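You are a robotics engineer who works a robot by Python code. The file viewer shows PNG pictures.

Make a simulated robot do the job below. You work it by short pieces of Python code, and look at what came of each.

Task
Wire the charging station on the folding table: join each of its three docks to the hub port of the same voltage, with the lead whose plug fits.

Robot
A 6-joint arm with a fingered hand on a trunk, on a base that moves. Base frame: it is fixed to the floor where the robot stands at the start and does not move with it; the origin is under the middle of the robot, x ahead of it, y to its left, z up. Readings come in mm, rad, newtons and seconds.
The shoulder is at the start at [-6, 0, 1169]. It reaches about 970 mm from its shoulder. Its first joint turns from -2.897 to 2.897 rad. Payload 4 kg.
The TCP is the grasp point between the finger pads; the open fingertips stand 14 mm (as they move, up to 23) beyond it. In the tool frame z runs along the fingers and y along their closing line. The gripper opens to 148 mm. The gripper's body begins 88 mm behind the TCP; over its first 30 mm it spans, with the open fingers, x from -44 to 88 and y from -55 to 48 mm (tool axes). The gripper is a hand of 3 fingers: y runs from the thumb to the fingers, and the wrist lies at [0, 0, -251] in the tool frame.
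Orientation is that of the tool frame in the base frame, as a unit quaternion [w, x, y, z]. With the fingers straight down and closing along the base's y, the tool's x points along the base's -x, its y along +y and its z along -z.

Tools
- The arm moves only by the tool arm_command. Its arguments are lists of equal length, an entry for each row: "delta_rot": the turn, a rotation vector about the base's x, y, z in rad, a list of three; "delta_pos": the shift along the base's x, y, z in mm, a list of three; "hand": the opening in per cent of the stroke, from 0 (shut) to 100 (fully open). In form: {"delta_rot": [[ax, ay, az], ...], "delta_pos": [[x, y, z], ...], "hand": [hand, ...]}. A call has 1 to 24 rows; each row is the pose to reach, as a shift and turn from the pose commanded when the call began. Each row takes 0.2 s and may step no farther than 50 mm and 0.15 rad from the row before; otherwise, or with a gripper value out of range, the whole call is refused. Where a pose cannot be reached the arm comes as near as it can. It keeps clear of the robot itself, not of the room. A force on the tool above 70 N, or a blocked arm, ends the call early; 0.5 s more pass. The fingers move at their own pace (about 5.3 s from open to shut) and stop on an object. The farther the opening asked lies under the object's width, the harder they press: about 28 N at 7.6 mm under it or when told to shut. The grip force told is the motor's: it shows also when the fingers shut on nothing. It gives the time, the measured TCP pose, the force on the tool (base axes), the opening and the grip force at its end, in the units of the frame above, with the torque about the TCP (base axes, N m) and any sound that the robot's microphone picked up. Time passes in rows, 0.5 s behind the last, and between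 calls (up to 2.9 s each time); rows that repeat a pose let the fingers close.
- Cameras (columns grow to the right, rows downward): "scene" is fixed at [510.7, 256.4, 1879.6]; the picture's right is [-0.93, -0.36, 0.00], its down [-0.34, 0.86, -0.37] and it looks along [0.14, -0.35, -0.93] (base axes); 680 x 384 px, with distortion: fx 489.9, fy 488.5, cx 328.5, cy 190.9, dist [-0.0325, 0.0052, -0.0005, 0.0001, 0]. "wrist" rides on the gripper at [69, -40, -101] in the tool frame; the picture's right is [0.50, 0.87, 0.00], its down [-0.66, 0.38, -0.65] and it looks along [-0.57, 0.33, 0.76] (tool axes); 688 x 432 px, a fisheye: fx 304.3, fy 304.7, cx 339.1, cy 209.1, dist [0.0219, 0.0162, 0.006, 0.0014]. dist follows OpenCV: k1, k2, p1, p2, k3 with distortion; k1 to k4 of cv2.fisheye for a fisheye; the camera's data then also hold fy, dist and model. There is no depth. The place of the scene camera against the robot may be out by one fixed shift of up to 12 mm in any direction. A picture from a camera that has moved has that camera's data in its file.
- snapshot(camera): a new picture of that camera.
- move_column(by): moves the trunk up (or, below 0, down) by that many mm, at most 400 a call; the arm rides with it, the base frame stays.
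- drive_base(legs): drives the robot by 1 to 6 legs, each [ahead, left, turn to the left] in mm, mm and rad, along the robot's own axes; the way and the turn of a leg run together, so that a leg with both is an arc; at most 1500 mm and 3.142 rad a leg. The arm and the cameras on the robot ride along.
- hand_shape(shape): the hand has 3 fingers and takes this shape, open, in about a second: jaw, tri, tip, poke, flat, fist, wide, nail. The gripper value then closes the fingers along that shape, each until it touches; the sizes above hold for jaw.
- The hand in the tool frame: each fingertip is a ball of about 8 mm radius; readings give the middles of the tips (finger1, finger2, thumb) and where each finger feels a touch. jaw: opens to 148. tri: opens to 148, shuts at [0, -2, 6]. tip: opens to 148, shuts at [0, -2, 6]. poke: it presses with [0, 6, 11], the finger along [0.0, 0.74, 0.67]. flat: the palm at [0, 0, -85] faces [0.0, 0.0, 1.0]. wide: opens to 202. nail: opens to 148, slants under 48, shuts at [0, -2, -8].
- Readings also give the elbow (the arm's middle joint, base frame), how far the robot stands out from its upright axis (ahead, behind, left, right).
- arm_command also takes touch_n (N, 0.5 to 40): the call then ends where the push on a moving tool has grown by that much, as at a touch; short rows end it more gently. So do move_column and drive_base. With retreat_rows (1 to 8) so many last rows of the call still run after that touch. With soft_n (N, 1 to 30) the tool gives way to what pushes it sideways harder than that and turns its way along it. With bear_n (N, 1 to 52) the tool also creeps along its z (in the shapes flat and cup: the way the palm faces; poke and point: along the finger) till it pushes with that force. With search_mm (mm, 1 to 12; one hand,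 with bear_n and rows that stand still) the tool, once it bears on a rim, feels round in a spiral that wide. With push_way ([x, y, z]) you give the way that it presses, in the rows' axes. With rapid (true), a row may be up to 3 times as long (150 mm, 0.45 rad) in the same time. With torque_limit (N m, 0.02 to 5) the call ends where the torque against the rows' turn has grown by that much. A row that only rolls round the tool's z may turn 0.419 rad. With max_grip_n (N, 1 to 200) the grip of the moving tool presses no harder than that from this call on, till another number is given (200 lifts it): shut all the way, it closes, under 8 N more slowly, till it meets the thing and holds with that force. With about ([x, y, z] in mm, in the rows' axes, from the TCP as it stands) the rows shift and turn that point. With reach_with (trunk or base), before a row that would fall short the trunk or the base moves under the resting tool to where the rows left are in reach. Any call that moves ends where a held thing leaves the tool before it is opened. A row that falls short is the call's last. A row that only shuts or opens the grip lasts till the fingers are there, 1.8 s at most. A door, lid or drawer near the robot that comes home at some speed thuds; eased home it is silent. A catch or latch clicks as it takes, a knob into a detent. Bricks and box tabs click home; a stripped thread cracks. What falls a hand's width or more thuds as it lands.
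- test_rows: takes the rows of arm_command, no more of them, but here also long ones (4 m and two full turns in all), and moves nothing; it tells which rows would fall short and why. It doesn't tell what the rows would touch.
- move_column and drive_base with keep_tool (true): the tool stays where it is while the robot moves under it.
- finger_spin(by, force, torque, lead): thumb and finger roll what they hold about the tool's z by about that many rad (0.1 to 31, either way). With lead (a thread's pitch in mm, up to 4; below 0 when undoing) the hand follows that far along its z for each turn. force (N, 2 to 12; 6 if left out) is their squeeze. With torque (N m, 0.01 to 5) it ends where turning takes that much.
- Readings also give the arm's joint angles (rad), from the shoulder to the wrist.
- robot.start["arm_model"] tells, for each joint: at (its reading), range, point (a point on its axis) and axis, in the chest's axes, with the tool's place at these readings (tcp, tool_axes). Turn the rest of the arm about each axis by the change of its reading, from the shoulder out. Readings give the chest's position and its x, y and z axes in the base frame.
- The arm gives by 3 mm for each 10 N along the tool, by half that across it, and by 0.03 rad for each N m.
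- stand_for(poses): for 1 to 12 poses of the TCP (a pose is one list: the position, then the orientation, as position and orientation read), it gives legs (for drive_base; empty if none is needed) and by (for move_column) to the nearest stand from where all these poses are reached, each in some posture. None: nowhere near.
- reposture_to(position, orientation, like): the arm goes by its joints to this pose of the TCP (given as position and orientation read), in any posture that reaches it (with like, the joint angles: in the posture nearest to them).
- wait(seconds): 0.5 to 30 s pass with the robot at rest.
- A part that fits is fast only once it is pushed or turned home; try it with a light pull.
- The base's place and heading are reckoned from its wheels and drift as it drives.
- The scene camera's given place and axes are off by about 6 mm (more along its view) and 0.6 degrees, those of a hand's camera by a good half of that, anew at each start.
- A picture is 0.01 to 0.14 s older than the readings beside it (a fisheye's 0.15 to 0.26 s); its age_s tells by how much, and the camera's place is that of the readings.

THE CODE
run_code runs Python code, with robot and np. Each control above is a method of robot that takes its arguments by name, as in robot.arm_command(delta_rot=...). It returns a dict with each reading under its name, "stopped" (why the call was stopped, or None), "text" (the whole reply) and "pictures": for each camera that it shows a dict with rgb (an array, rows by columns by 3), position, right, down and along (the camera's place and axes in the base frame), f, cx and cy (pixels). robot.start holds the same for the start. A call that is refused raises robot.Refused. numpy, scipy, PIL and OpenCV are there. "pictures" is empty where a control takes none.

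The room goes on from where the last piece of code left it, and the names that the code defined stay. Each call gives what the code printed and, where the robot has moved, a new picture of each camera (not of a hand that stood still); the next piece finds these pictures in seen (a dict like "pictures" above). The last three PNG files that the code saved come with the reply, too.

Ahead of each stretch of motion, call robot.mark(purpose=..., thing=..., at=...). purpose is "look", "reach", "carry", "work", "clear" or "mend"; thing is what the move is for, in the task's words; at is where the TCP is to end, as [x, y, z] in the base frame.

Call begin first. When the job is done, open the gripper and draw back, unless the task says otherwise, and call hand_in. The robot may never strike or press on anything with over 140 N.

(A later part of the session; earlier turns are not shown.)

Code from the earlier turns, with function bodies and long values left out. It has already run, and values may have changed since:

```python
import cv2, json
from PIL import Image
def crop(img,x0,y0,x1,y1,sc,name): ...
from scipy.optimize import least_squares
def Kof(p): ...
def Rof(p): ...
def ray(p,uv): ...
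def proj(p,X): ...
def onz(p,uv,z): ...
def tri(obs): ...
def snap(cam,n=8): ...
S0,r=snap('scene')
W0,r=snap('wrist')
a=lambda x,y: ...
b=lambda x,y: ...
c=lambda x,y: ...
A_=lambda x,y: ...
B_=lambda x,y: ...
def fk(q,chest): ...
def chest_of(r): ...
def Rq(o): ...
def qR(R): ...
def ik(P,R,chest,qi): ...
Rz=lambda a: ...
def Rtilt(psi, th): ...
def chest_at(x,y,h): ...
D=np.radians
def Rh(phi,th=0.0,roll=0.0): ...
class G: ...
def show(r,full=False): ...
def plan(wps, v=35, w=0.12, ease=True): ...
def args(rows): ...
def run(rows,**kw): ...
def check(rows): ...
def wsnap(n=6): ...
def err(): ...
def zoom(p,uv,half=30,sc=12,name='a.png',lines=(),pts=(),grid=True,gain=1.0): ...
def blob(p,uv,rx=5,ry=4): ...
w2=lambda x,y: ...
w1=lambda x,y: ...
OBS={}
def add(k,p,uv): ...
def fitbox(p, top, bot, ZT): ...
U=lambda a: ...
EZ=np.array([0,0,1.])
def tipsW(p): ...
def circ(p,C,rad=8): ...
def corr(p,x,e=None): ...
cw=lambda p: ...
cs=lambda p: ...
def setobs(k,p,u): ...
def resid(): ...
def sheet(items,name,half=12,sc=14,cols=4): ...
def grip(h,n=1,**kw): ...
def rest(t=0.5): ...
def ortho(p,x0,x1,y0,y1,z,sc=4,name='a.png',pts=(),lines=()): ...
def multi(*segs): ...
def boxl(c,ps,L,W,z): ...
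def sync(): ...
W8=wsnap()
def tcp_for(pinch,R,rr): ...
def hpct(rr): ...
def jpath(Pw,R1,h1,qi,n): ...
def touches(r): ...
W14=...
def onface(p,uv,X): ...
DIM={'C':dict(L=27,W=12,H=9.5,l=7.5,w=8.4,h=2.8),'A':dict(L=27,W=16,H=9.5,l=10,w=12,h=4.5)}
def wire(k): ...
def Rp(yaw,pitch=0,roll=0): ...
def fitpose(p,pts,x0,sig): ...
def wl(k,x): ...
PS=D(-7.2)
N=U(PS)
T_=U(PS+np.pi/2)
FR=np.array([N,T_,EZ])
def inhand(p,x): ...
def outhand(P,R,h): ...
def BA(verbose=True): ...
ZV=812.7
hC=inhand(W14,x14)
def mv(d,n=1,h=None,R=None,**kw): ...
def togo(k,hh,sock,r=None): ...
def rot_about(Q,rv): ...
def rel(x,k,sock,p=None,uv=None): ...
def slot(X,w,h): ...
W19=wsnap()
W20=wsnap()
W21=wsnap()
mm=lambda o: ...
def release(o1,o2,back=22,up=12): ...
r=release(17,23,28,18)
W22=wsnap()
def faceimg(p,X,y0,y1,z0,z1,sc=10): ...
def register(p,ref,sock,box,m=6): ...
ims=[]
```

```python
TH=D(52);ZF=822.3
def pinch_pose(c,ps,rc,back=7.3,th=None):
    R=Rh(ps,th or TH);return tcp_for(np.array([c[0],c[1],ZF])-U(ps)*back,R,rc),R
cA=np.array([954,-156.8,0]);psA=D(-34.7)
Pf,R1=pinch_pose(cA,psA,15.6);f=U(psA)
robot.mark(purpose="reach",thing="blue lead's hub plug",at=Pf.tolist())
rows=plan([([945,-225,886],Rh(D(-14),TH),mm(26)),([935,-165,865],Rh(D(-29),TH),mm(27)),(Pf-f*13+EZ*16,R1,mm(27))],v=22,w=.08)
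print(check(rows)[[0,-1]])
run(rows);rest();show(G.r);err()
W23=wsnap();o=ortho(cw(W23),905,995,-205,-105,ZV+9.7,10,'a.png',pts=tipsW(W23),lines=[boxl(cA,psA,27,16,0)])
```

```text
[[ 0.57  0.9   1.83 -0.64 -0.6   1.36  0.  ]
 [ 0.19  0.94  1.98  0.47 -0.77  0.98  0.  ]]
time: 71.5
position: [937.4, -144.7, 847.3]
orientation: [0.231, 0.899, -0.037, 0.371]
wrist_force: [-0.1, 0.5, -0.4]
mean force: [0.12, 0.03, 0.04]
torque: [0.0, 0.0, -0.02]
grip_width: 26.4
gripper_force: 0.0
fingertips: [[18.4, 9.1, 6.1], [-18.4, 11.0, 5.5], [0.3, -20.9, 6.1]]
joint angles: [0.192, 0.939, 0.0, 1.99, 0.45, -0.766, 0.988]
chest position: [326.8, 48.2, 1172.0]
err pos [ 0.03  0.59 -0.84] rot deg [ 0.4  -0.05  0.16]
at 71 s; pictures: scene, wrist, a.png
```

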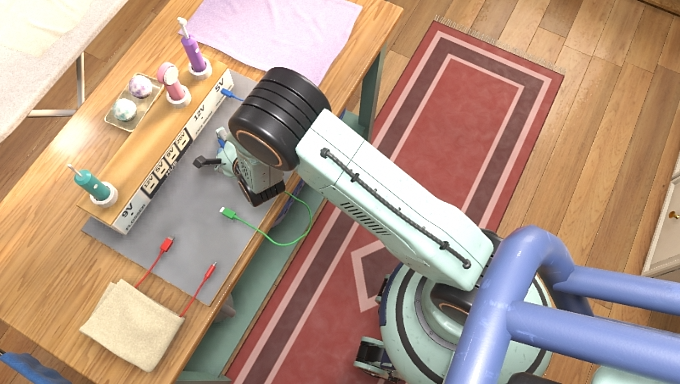

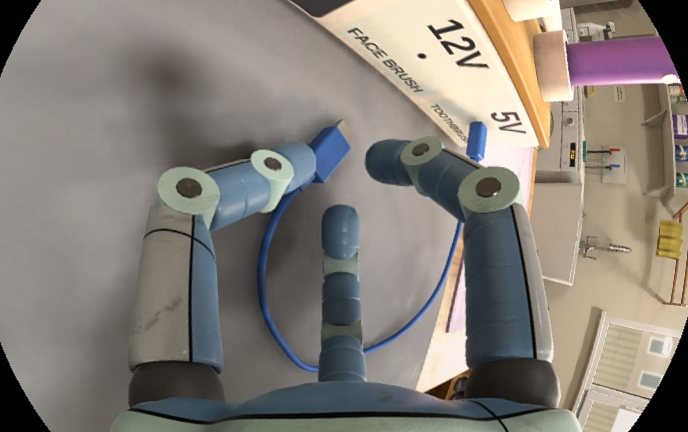

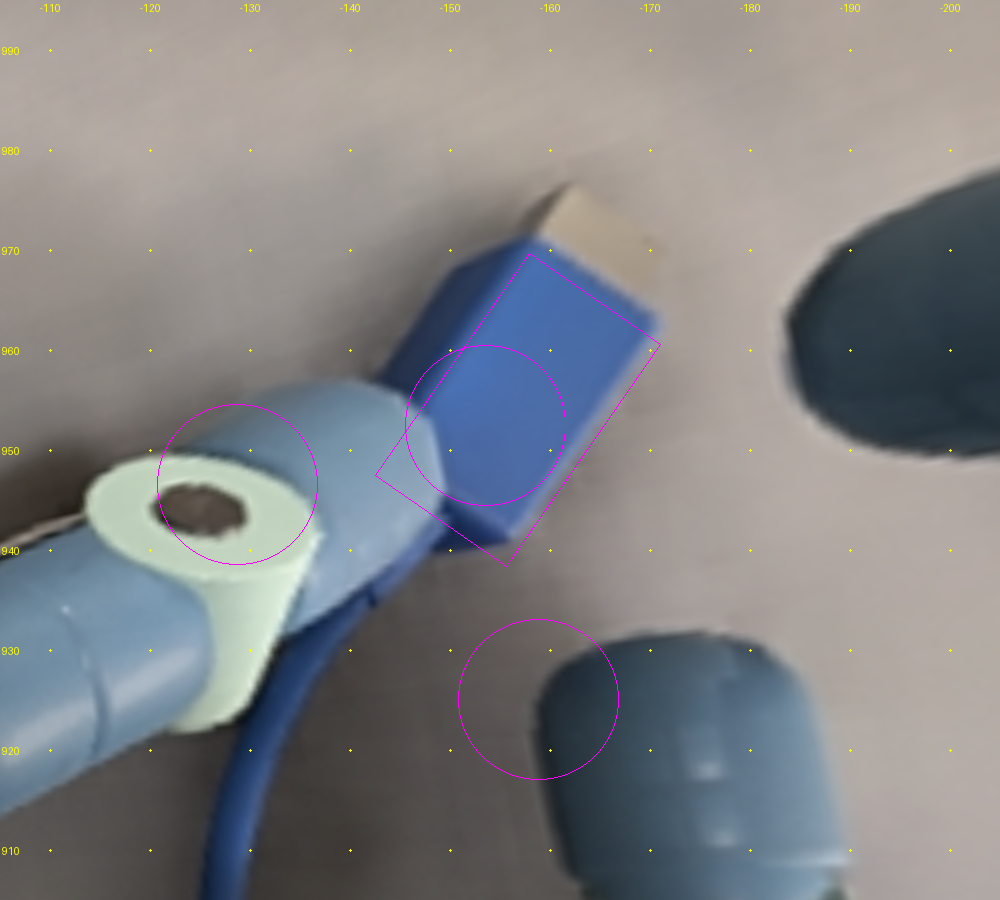

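```python
setobs('d12',W23,blob(W23,(422,56),6,6))
def descend(Pf,R1,ro,rc,th=None):
    th=th or TH;dz=(ro-rc)/2*np.sin(th);h=G.h
    rows=plan([(Pf+EZ*(dz+7),R1,h),(Pf+EZ*(dz+3),R1,h)],v=5)+[(Pf+EZ*(dz+z),R1,h) for z in np.arange(1.5,-5,-1.5)]
    r=run(rows,touch_n=2.5);t=np.array(r['position'])+np.array(r['fingertips'])@Rq(r['orientation']).T
    print('tips',t[1:],'touch',touches(r),'TCP-Pf',G.P-Pf);return r,t
def pinch(Pf,R1,ro,rc,force=15,th=None):
    th=th or TH;P=G.P.copy();R=G.R;dz=(ro-rc)/2*np.sin(th);dxy=np.clip((Pf-P)*[1,1,0],-1.5,1.5)*.6
    rows=[(P+dxy*k-EZ*dz*k,R,hpct(ro+(rc-1-ro)*k)) for k in (.33,.67,1)]+[(P+dxy-EZ*dz,R,0)]*3
    r=run(rows,max_grip_n=force);rest();show(G.r);print(touches(G.r));return G.r
cA=np.array([955.8,-157.2,0]);psA=D(-34.3)
Pf,R1=pinch_pose(cA,psA,15.6)
r,t=descend(Pf,R1,21,15.6)
if r['stopped'] and t[1:,2].max()<825:
    pinch(Pf,R1,21,15.6);W24=wsnap();print(tipsW(W24));zoom(W24,(330,180),(42,48),12,'a.png')
```

```text
STOPPED: stopped in row 10: the force on the tool changed by as much as was asked; the commanded pose now lies on the row's line, as far along as the tool got
tips [[ 936.49 -167.29  821.5 ]
 [ 957.91 -137.15  821.52]] touch [None, None, array([ 959.7, -141. ,  812.3])] TCP-Pf [-1.03  0.03  1.06]
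time: 76.5
position: [948.9, -152.7, 831.4]
orientation: [0.232, 0.898, -0.036, 0.372]
wrist_force: [0.6, -1.5, -0.7]
mean force: [0.27, -0.04, 0.55]
torque: [-0.03, 0.02, -0.01]
grip_width: 19.2
gripper_force: 14.7
fingertips: [[0.0, -0.5, -3.3], [-11.8, 9.3, 4.0], [0.4, -16.3, 5.3]]
touch: [[-5.9, 1.7, 6.7], [-9.8, 3.3, 3.7], [-2.8, -11.3, 5.4]]
joint angles: [0.204, 0.99, 0.0, 1.92, 0.443, -0.749, 0.981]
chest position: [326.8, 48.3, 1172.0]
[array([ 948.6, -157.8,  823.9]), array([ 943.5, -158.3,  823.7]), array([ 953.1, -145.3,  821.8])]
[[ 946.87 -150.79  833.24]
 [ 940.8  -164.02  824.48]
 [ 956.51 -140.5   822.06]]
at 76 s; pictures: scene, wrist, a.png
```

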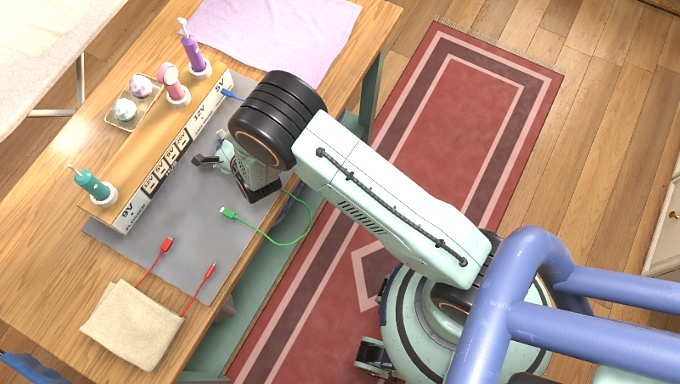

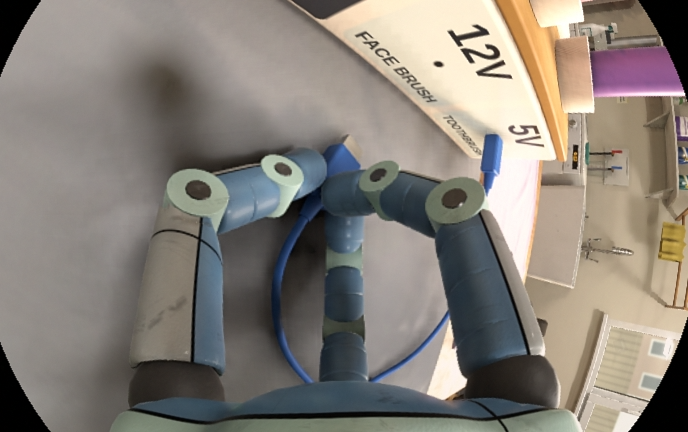

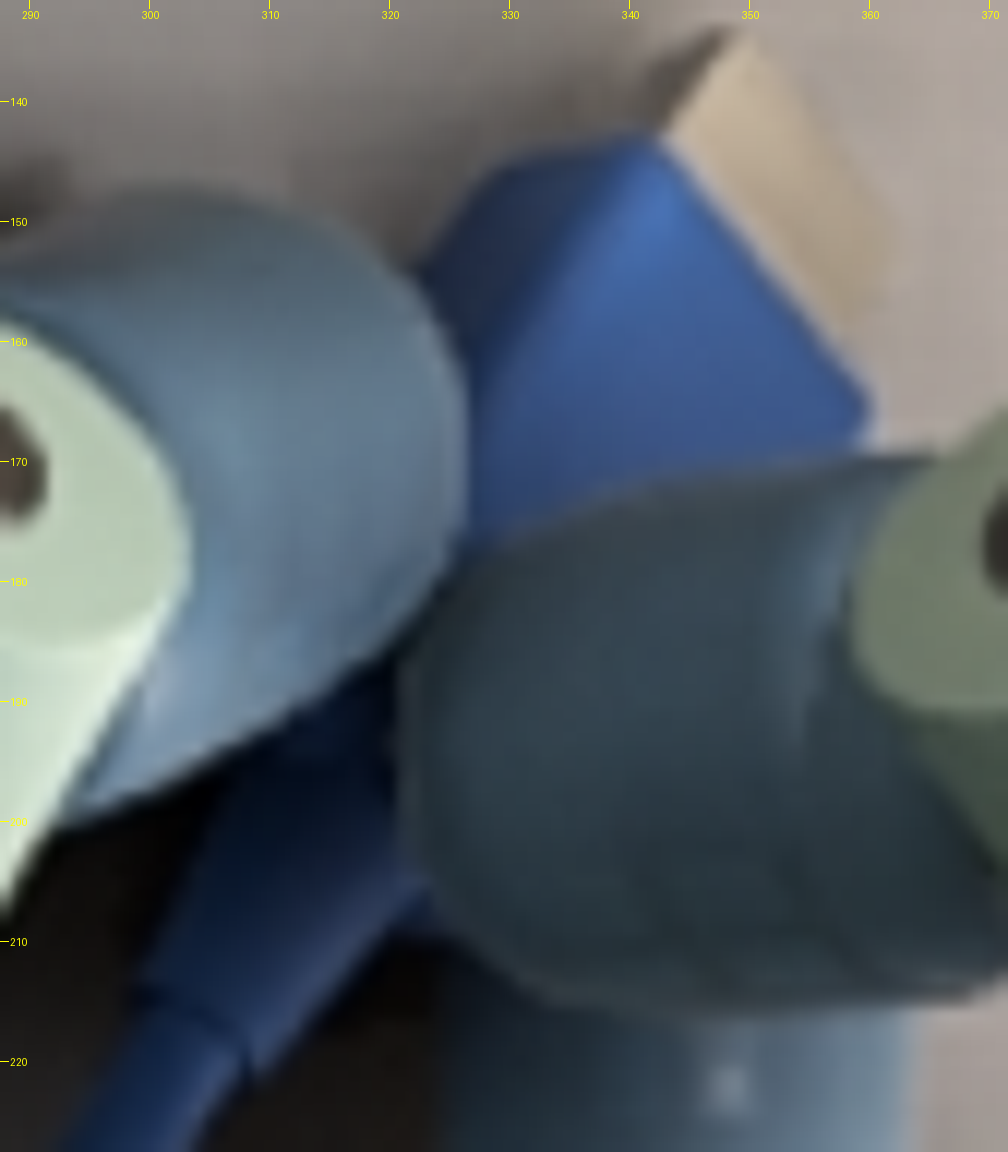

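```python
setobs('d12',W24,blob(W24,(438,64),6,6))
DIM['A'].update(L=27.3,H=9.8,W=16.1,l=9.5)
def ptsA(fl,flb,fr,rel_,k='A'):
    d=DIM[k];W_,H_,L_=d['W'],d['H'],d['L']
    return [x for x in [((0,W_/2,H_/2),fl),((0,W_/2,-H_/2),flb),((0,-W_/2,H_/2),fr),((-L_-10,0,0),rel_)] if x[1] is not None]
x24=fitpose(cw(W24),ptsA((342,142),(329.3,144.7),(361,165.5),(303.8,217.6)),np.array([967,-165,ZV+4.9,psA,0,0]),np.array([9,9,.01,1,D(.5),D(3)]))
print('tips in plug frame',(tipsW(W24)-x24[:3])@Rp(*x24[3:]))
def incam(p,x): q=cw(p);R=Rof(q);return R.T@(x[:3]-q['position']),R.T@Rp(*x[3:])
def outcam(p,h): q=cw(p);return outhand(q['position'],Rof(q),h)
def lifted(Wref,f):
    P=G.P.copy();R=G.R
    r=run([(P+EZ*z,R,0) for z in (4,10,18)]+[(P+EZ*25+f,R,0)]);W=wsnap(3)
    nz=lambda w:w['fl'][145:170,330:358]/w['fl'][145:170,330:358].sum(2,keepdims=True)
    dif=np.abs(nz(W)-nz(Wref)).mean();ok=bool(r.get('touch')) and r['touch'][1] is not None and r['touch'][2] is not None and not r['stopped']
    print('lift',ok,dif,r['grip_width']);return ok and dif<0.035
Rin=Rz(PS-x24[3]+D(1))@G.R;hA=inhand(W24,x24)
Ppre=G.X['h5']-N*(9.5+17)-Rin@hA[0]+EZ*1.5
robot.mark(purpose="carry",thing="blue lead's hub plug",at=Ppre.tolist())
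if lifted(W24,T_*8):
    rows=plan([(Ppre-N*14-T_*25,Rin,0),(Ppre-N*8-T_*3,Rin,0),(Ppre,Rin,0)],v=16,w=.07);print(check(rows)[[0,-1]])
    r=run(rows);rest();show(G.r);err()
    W25=wsnap();zoom(W25,(345,160),(55,68),9,'a.png')
```

```text
pose [ 967.63 -164.28  817.6 ] [-29.97  -0.07  -3.04] res [ 0.1  0.3 -0.5 -0.4  0.2  0.3  0.2 -0.2]
tips in plug frame [[-24.7    0.48  15.71]
 [-23.36 -13.53   6.2 ]
 [-21.5   14.78   5.27]]
lift True 0.007866055480499226 19.7
[[ 0.18  0.92  1.97  0.42 -0.73  0.97  0.  ]
 [ 0.07  0.9   1.95  0.13 -0.68  1.02  0.  ]]
time: 80.5
position: [993.7, -20.9, 868.1]
orientation: [0.149, 0.886, 0.152, 0.412]
wrist_force: [-0.1, -0.3, -0.1]
mean force: [0.12, -0.26, 0.12]
torque: [0.01, -0.03, 0.01]
grip_width: 19.2
gripper_force: 14.9
fingertips: [[-2.1, -1.5, -3.8], [-13.6, 8.0, 4.1], [0.1, -15.9, 4.2]]
touch: [-, [-11.3, 4.0, 4.0], [-2.1, -11.4, 5.0]]
joint angles: [0.077, 0.899, 0.0, 1.951, 0.12, -0.682, 1.026]
chest position: [326.8, 48.2, 1172.0]
err pos [ 0.74 -0.26  0.69] rot deg [-0.03 -0.15  0.28]
at 80 s; pictures: scene, wrist, a.png
```

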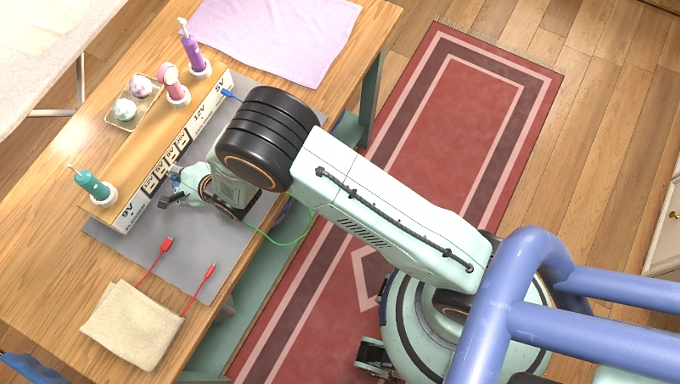

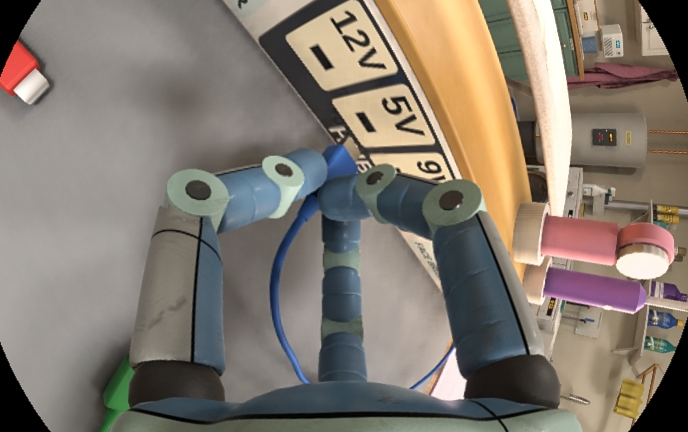

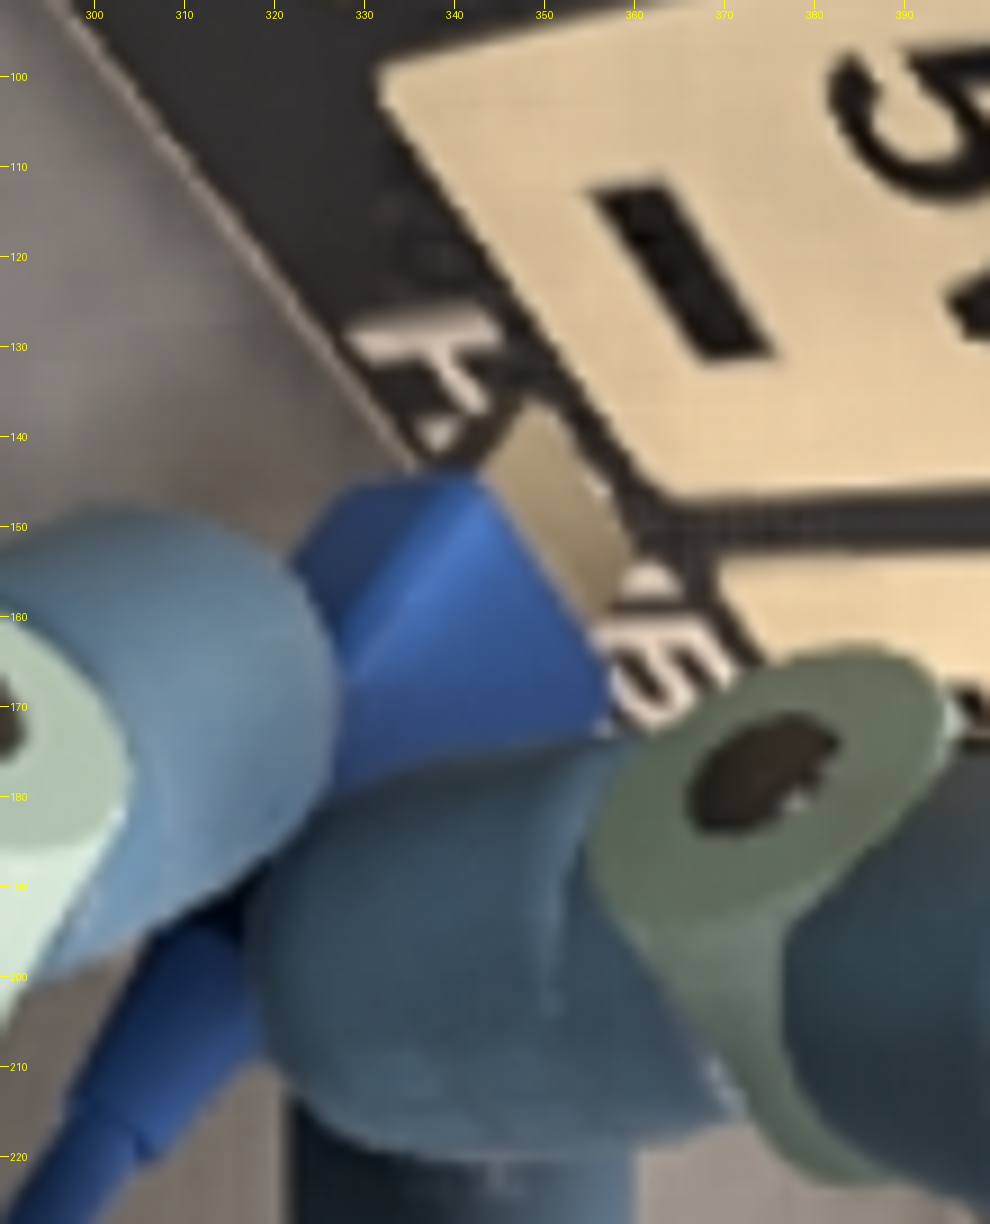

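```python
setobs('h5',W25,np.mean([(354.3,112.3),(363,111.5),(376.3,131.3),(367.5,131.9)],0));setobs('h12',W25,blob(W25,(322,57),14,15));print(OBS['h12'][-1][1])
BA(False)
def fitheld(W,pts,x0,ym=0.4,zm=5.2,rollsig=D(3)):
    M=np.array([m for m,u in pts],float);Uv=np.array([u for m,u in pts],float);p=cw(W);mid=tipsW(W)[1:].mean(0)
    def f(x):
        m=(mid-x[:3])@Rp(*x[3:])
        return np.r_[((proj(p,x[:3]+M@Rp(*x[3:]).T)-Uv)/.5).ravel(),(x-x0)/np.array([2,1,1.5,D(4),D(2),rollsig]),(m[1]-ym)/.5,(m[2]-zm)/.8]
    o=least_squares(f,x0);print('res',(o.fun[:-8]*.5).round(1),'mid in plug',(mid-o.x[:3])@Rp(*o.x[3:]));return o.x
x25=fitheld(W25,ptsA((342,143),(328.3,145),(358.3,168),(301.8,217.5)),outhand(W25['P'],W25['R'],hA))
rel(x25,'A','h5');rel(x25,'A','h5',cw(W25),OBS['h5'][-1][1])
zoom(cw(W25),(345,160),(55,68),9,'a.png',lines=wl('A',x25)+[slot(G.X['h5'],13.4,5.9)])
```

```text
[320.77  57.74]
cost 23.149052635532723 n 219 max 1.8747186405316256 yaw -7.03866696821154
wrist [-1.78  1.98 -0.13] [0.22 0.2  0.21] scene [-4.82 -1.64 -1.43] [-0.44 -0.16  0.01]
d5 [1010.15 -273.98  851.59] 8
d12 [1020.97 -186.3   851.58] 8
h20 [1030.29 -110.79  851.63] 4
h9 [1035.46  -68.82  851.61] 5
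h5 [1040.65  -27.28  851.65] 3
h12 [1045.65   14.3   851.55] 4
d9 [1055.18   90.76  851.59] 4
res [-0.   0.6 -0.6 -0.1  0.7 -0.3 -0.1 -0.3] mid in plug [-22.26   0.46   5.01]
tip->socket [17.24 -0.06 -2.26] ypr [-0.3   0.84  0.62]
tip->socket [17.24 -0.19 -2.29] ypr [-0.3   0.84  0.62]
at 80 s; pictures: a.png
```

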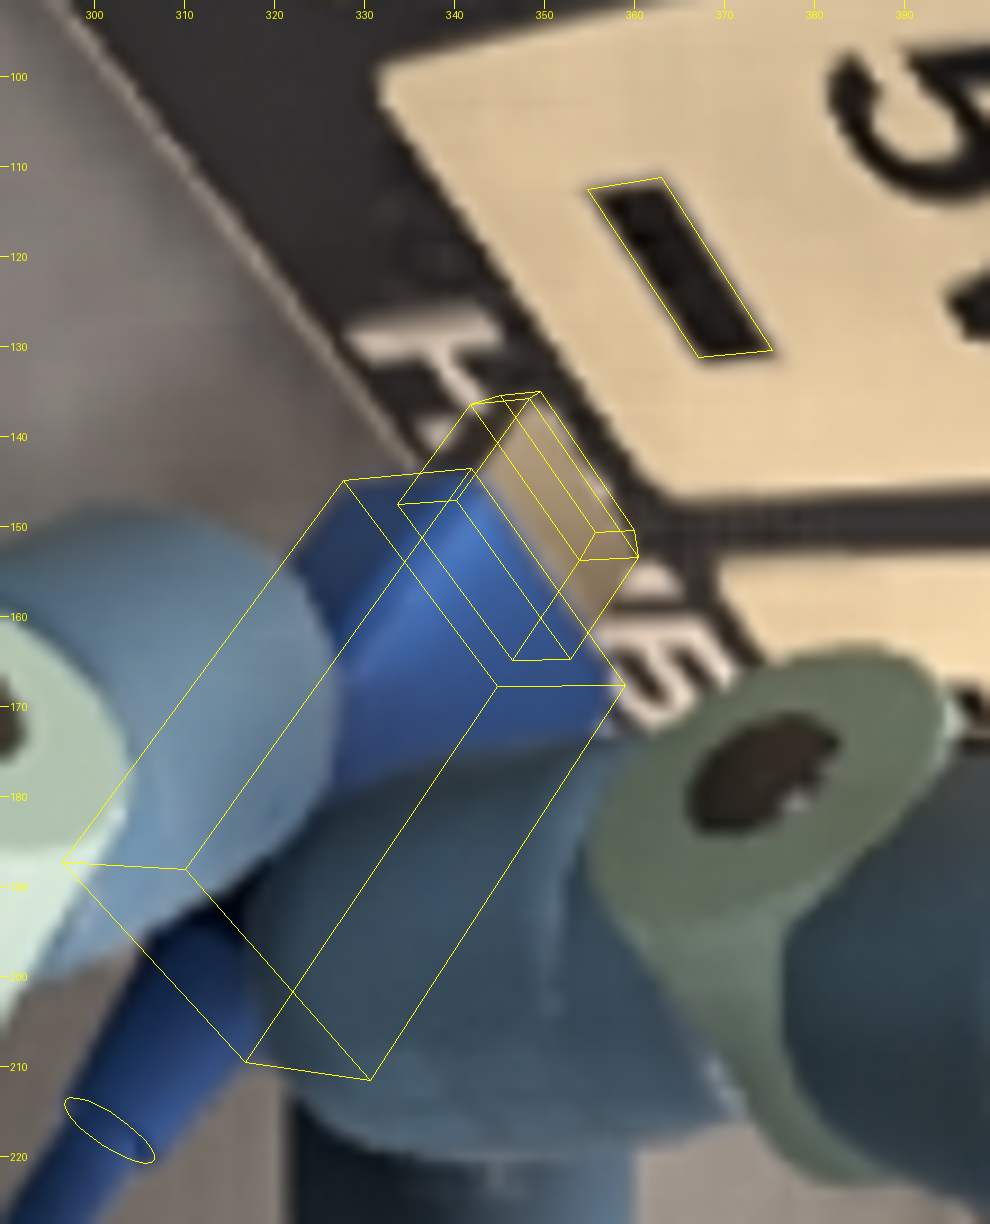

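```python
hA=inhand(W25,x25);hc=incam(W25,x25)
robot.mark(purpose="work",thing="blue lead's plug into the hub's 5V port",at=(np.array(G.r['position'])+np.array([27,.5,-1.5])@FR).tolist())
mv([14,0.5,-1.5],4);rest();show(G.r);togo('A',hA,'h5')
W26=wsnap();x=outcam(W26,hc)
zoom(cw(W26),(345,160),(36,40),14,'a.png',lines=wl('A',x)[:6]+[slot(G.X['h5'],13.4,5.9)])
q=register(W26,W25,'h5',(-2,20,6,28));rel(outhand(q['position'],Rof(q),hc),'A','h5')
```

```text
time: 82.2
position: [1008.0, -21.6, 866.7]
orientation: [0.149, 0.886, 0.152, 0.412]
wrist_force: [-0.5, 0.2, 1.2]
mean force: [0.18, 0.04, -0.25]
torque: [0.05, -0.01, -0.03]
grip_width: 19.0
gripper_force: 15.1
fingertips: [[-2.1, -1.5, -3.8], [-13.2, 8.4, 4.5], [0.2, -16.3, 5.3]]
touch: [-, [-11.1, 2.6, 4.7], [-2.8, -11.3, 4.7]]
joint angles: [0.077, 0.918, 0.0, 1.895, 0.124, -0.648, 1.019]
chest position: [326.8, 48.3, 1172.0]
to go [ 2.96 -1.15 -0.86] ypr [-0.3   0.84  0.62] F [ 0.17  0.06 -0.25]
register 0.99 0.0 -1.1
tip->socket [ 2.52 -0.81 -0.5 ] ypr [-0.31  0.82  0.52]
at 82 s; pictures: scene, wrist, a.png
```

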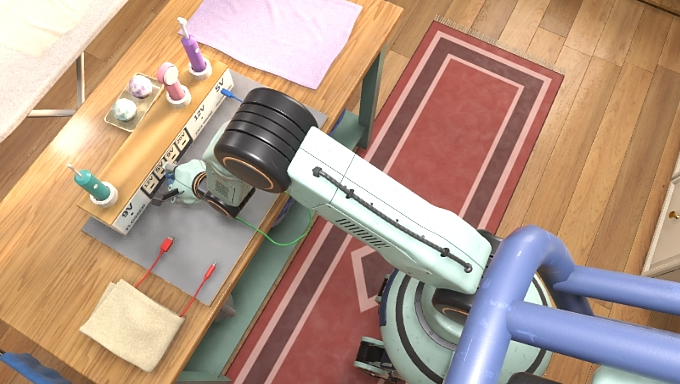

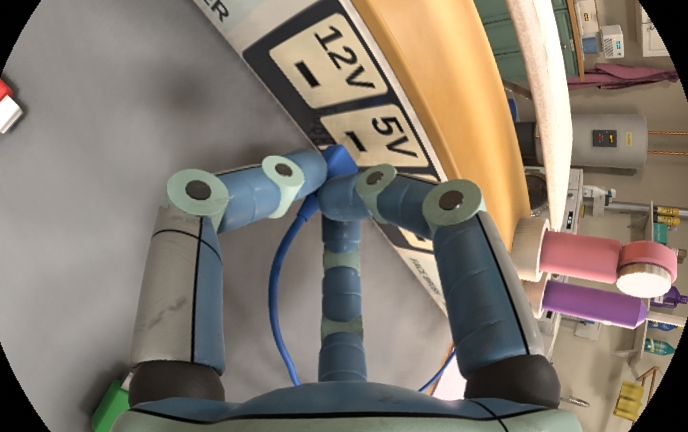

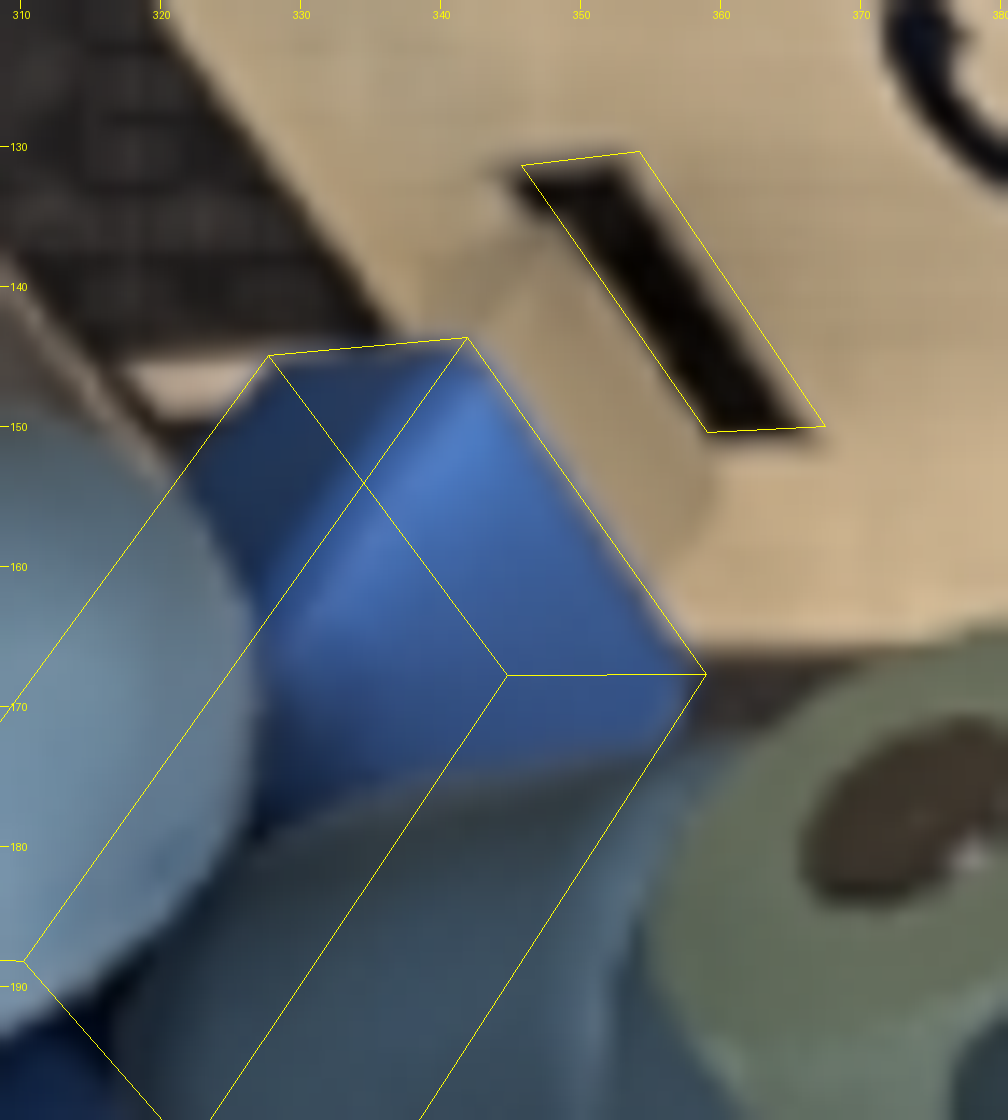

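```python
mv([14,-0.2,0],12,touch_n=8,max_grip_n=20);show(G.r);togo('A',hA,'h5')
W27=wsnap();q=register(W27,W25,'h5',(-2,20,6,28))
zoom(q,(335,175),(42,50),12,'a.png',lines=wl('A',np.r_[G.X['h5'],PS,0,0])[1:2])
```

```text
STOPPED: stopped in row 12: the force on the tool changed by as much as was asked; the commanded pose now lies on the row's line, as far along as the tool got
time: 85.2
position: [1016.0, -23.6, 866.4]
orientation: [0.148, 0.887, 0.152, 0.41]
wrist_force: [-2.1, 1.3, 0.3]
torque: [-0.04, -0.01, 0.01]
grip_width: 19.8
gripper_force: 19.9
fingertips: [[-2.7, -1.4, -4.7], [-12.3, 8.3, 3.5], [0.1, -14.9, 3.8]]
touch: [[-6.0, -4.7, 3.3], [-11.4, 3.7, 4.5], [-1.8, -10.8, 3.8]]
joint angles: [0.08, 0.923, 0.0, 1.868, 0.126, -0.618, 1.016]
joints allow a turn about the tool's z of: [1.92, -4.014]
chest position: [326.5, 47.9, 1170.8]
stopped in row 12: the force on the tool changed by as much as was asked; the commanded pose now lies on the row's line, as far along as the tool got
to go [-5.16 -0.18 -0.41] ypr [-0.3   1.11  0.67] F [-2.25  1.03  0.3 ]
register 0.98 -0.1 0.3
at 85 s; pictures: scene, wrist, a.png
```

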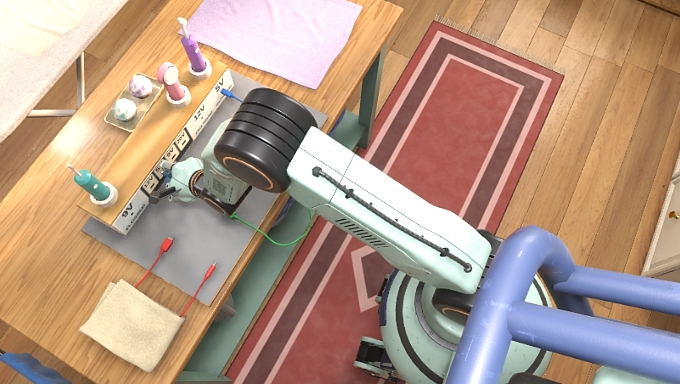

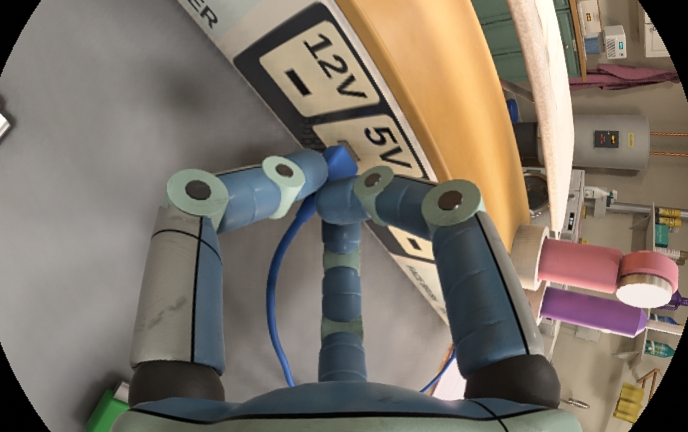

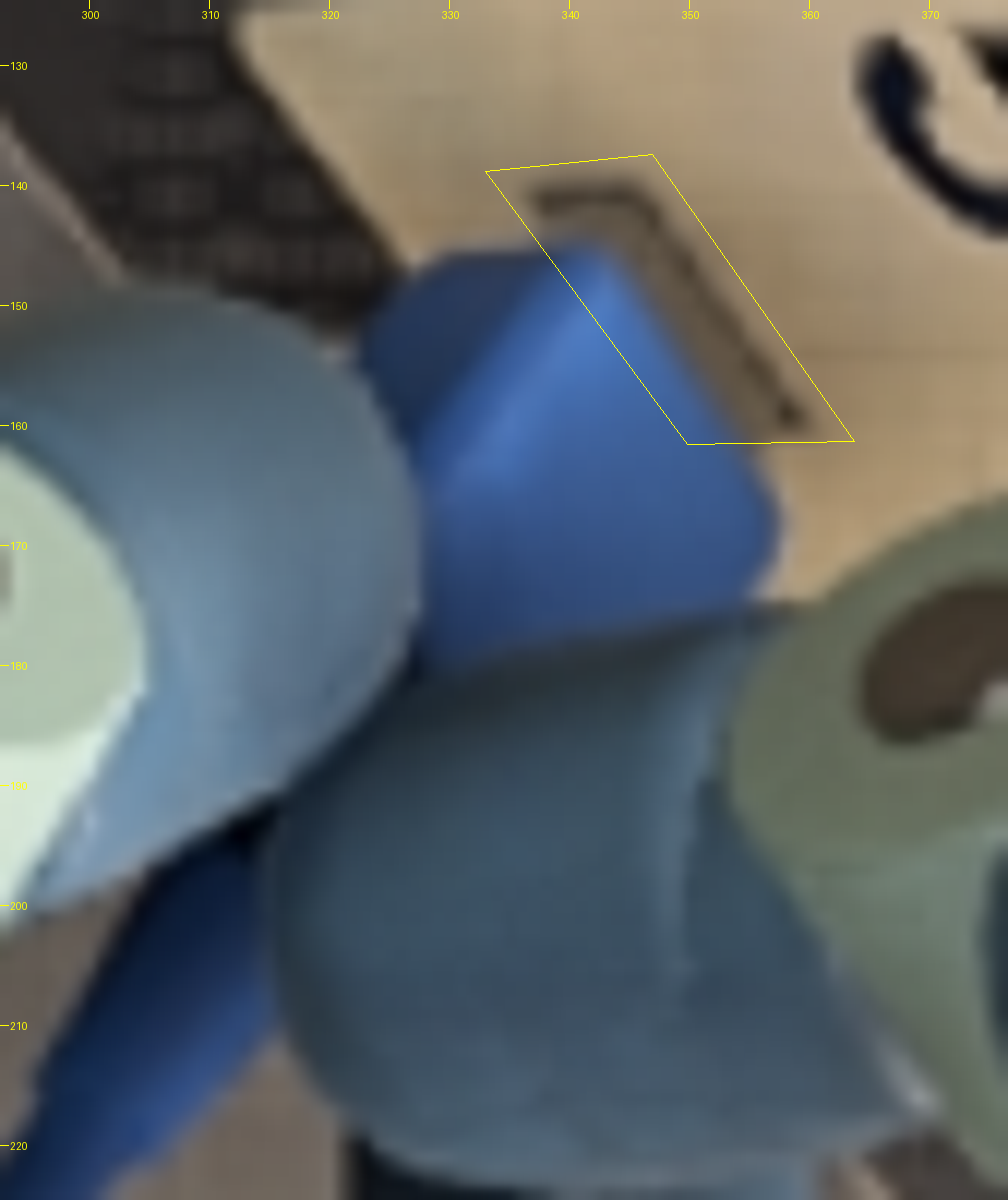

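```python
mv([13.5,0.3,0],12,touch_n=17);show(G.r);togo('A',hA,'h5')
W28=wsnap();q=register(W28,W25,'h5',(-2,20,8,28))
zoom(q,(335,175),(42,50),12,'a.png',lines=wl('A',np.r_[G.X['h5'],PS,0,0])[1:2])
```

```text
time: 87.8
position: [1022.6, -24.4, 866.5]
orientation: [0.149, 0.887, 0.154, 0.408]
wrist_force: [-16.2, 0.3, 1.5]
torque: [0.05, 0.16, 0.04]
grip_width: 20.4
gripper_force: 19.9
fingertips: [[-2.7, -1.4, -4.7], [-13.8, 8.5, 4.2], [0.1, -14.9, 3.8]]
touch: [[-5.5, -6.2, 2.7], [-10.5, 4.5, 3.8], [-1.7, -10.5, 4.2]]
joint angles: [0.079, 0.932, 0.0, 1.838, 0.136, -0.595, 1.002]
joints allow a turn about the tool's z of: [1.92, -4.014]
chest position: [324.8, 49.1, 1170.9]
heard: snap
to go [-11.76  -0.22  -0.41] ypr [-0.18  1.3   0.41] F [-16.11  -1.73   1.5 ]
register 0.95 2.2 0.9
at 88 s; pictures: scene, wrist, a.png
```

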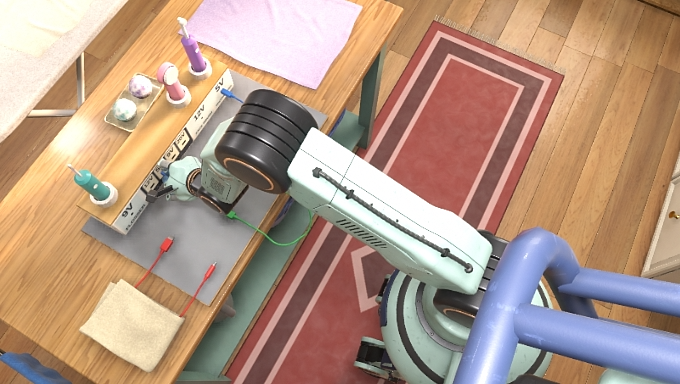

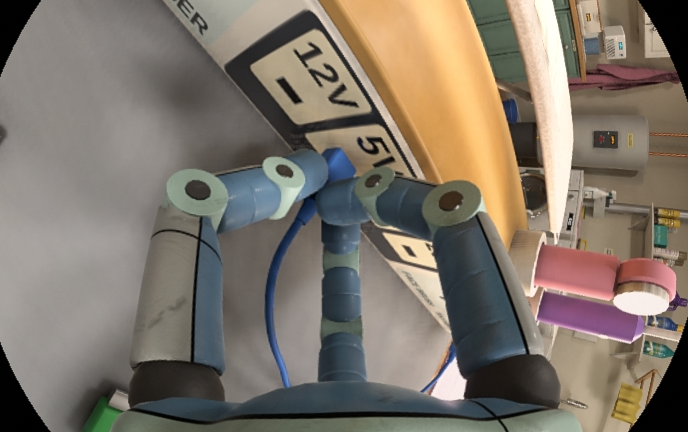

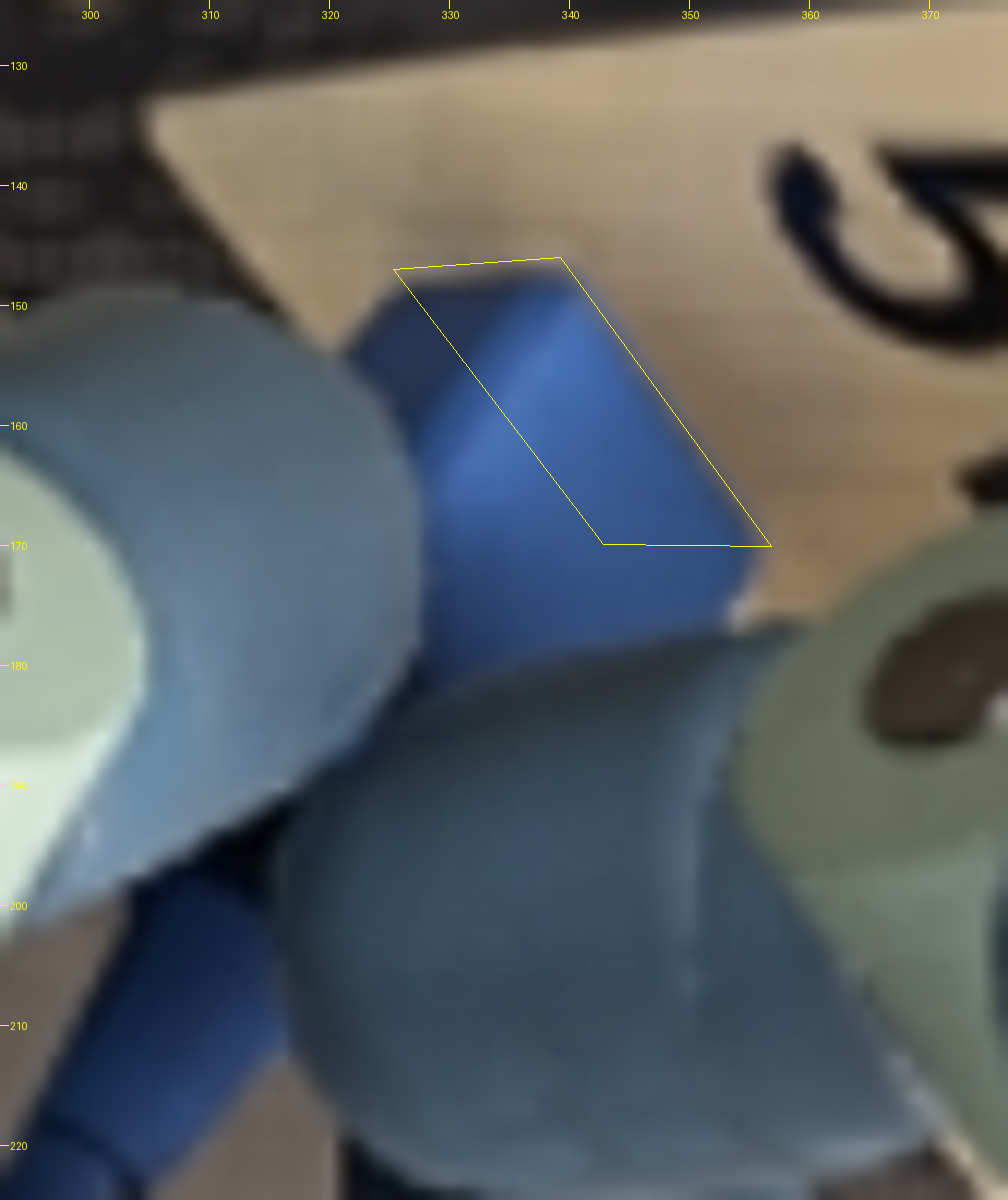

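```python
def pulltest(k,hh,sock,unload):
    mv([-unload,0,0],3);togo(k,hh,sock)
    r=mv([-3.6,0,0],4,touch_n=3);togo(k,hh,sock);print([l for l in r['text'].split('\n') if 'heard' in l]);return r
r=pulltest('A',hA,'h5',7.5)
W29=wsnap();q=register(W29,W25,'h5',(-2,20,8,28))
zoom(q,(340,165),(30,30),12,'a.png',lines=wl('A',np.r_[G.X['h5'],PS,0,0])[1:2])
if r['stopped'] or (FR@np.array(r['wrist_force']))[0]>1.5:
    robot.mark(purpose="clear",thing="blue lead's plug in the hub",at=(G.P-N*28+EZ*18).tolist())
    r=release(23,27,28,18);show(r)
    W30=wsnap();q=register(W30,W25,'h5',(-2,20,8,28))
    zoom(q,(340,140),(36,36),12,'b.png',lines=wl('A',np.r_[G.X['h5'],PS,0,0])[:6])
    Sx,_=snap('scene',4);ortho(cs(Sx),680,1060,-340,100,ZV+5,2,'c.png')
```

```text
to go [-8.81 -0.13 -0.96] ypr [-0.18  1.02  0.36] F [-4.61 -2.6  -0.9 ]
to go [-8.74  0.22  0.42] ypr [-0.41  0.6   0.34] F [ 2.38 -1.31  0.  ]
[]
register 0.97 0.1 0.2
time: 91.0
position: [990.4, -19.5, 884.0]
orientation: [0.152, 0.885, 0.152, 0.413]
wrist_force: [0.7, 0.2, 0.1]
torque: [-0.04, -0.01, 0.0]
grip_width: 25.9
gripper_force: 0.1
fingertips: [[12.4, 8.0, 4.2], [-17.2, 9.7, 5.0], [-0.2, -20.3, 4.7]]
joint angles: [0.073, 0.855, 0.0, 1.979, 0.131, -0.67, 1.016]
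joints allow a turn about the tool's z of: [1.92, -4.014]
chest position: [326.2, 48.3, 1171.7]
register 0.99 0.5 -1.1
at 91 s; pictures: scene, wrist, a.png, b.png, c.png
```

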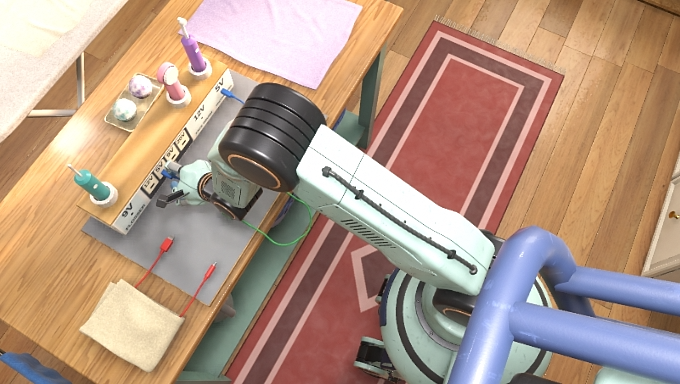

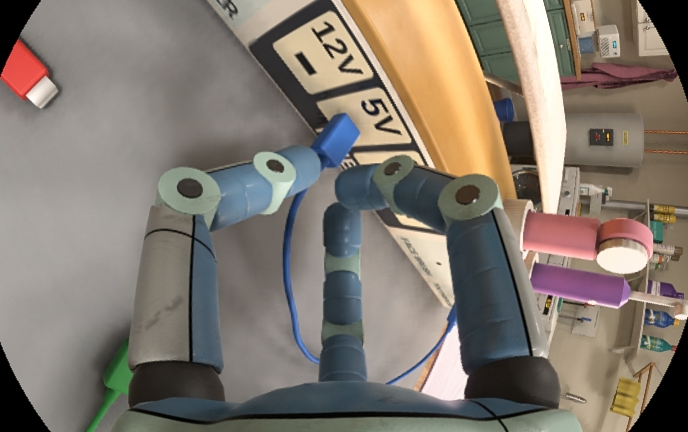

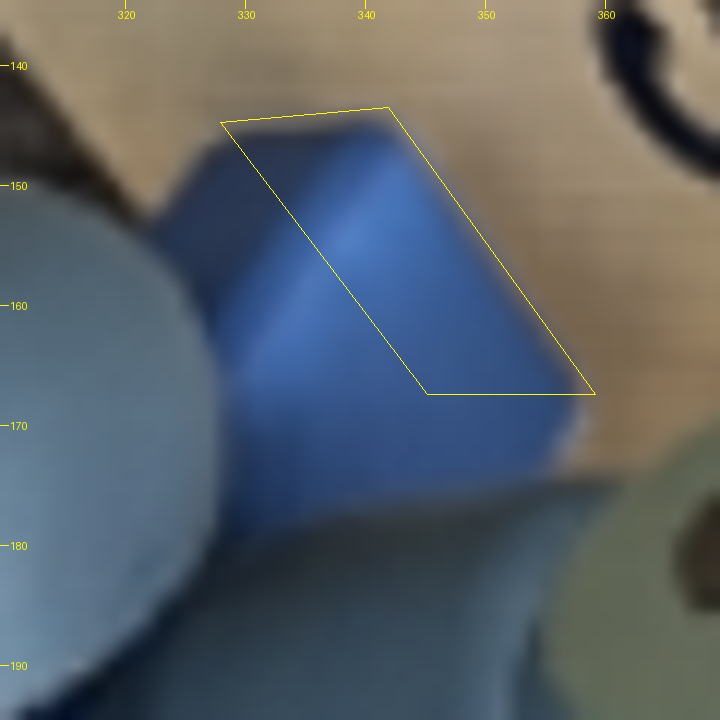

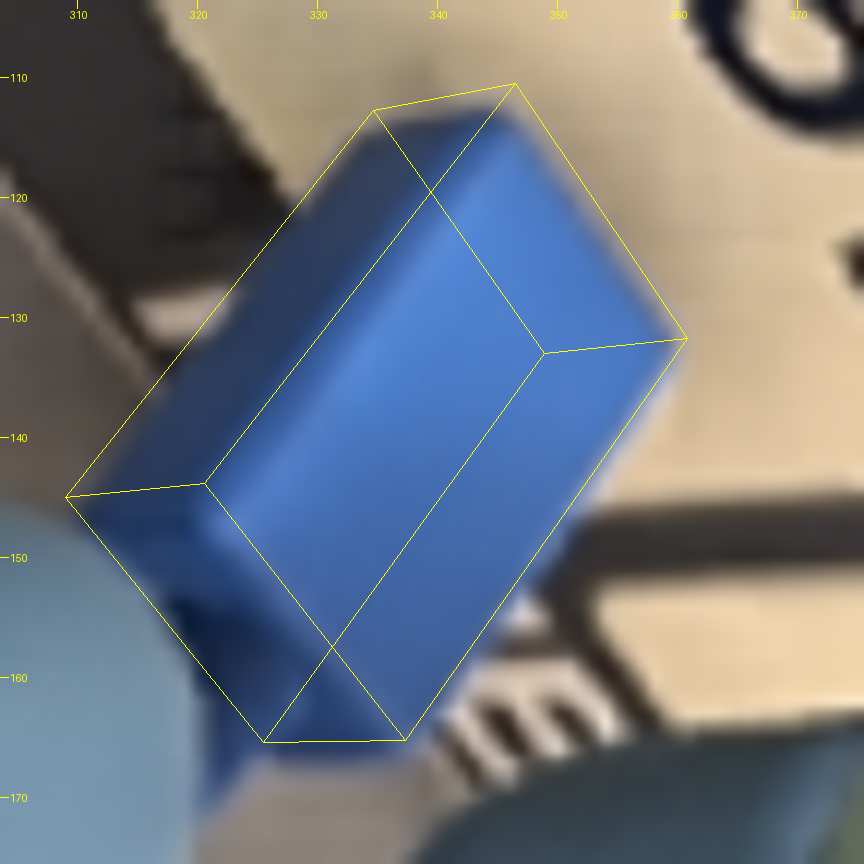

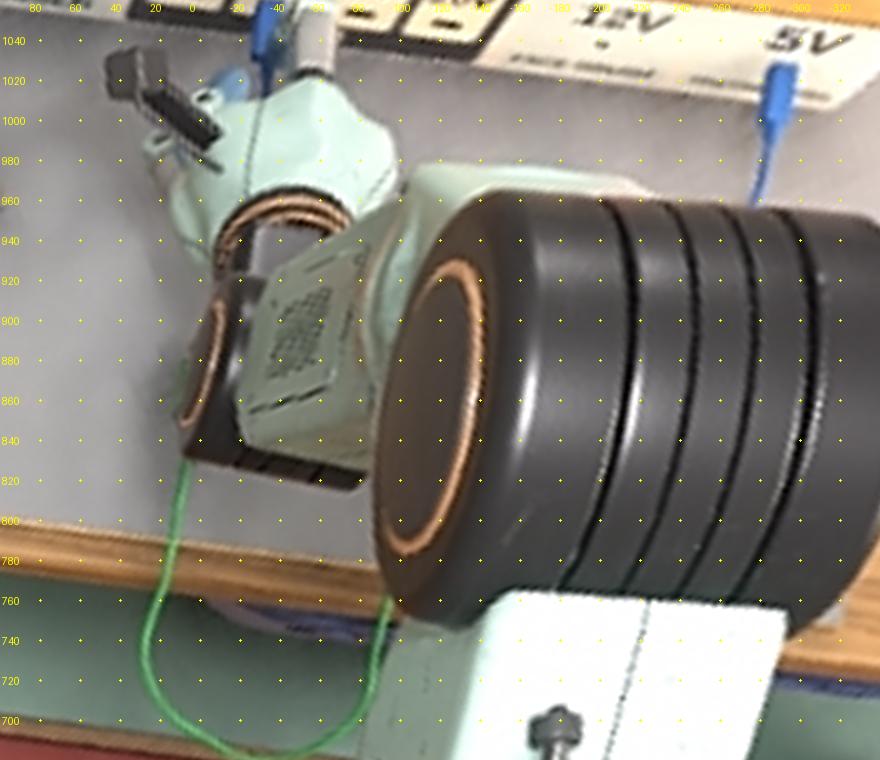

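```python
def area(p,k,u,R_=7):
    q=cw(p);im=faceimg(q,onface(q,u,G.X[k]),-R_,R_,-6,6).astype(float).mean(2)
    bg=np.median(np.r_[im[0],im[-1],im[:,0],im[:,-1]]);a_=((bg-im)/(bg-22)).sum()/100;return a_,2*np.sqrt(a_/np.pi)
ims=[]
for k in ['d12','d9']:
    for p,u in OBS[k]:
        if p is not S0 and p is not W0: print(k,np.round(area(p,k,u),2));ims.append(faceimg(cw(p),onface(cw(p),u,G.X[k]),-8,8,-8,8))
Image.fromarray(np.hstack(ims)).save('a.png')
o=ortho(cw(W8),820,910,-50,50,ZV+9.7,10,'b.png')
```

```text
d12 [17.99  4.79]
d12 [15.75  4.48]
d12 [19.27  4.95]
d12 [17.6   4.73]
d12 [16.83  4.63]
d12 [17.12  4.67]
d9 [28.76  6.05]
d9 [34.68  6.64]
d9 [35.76  6.75]
at 91 s; pictures: a.png, b.png
```

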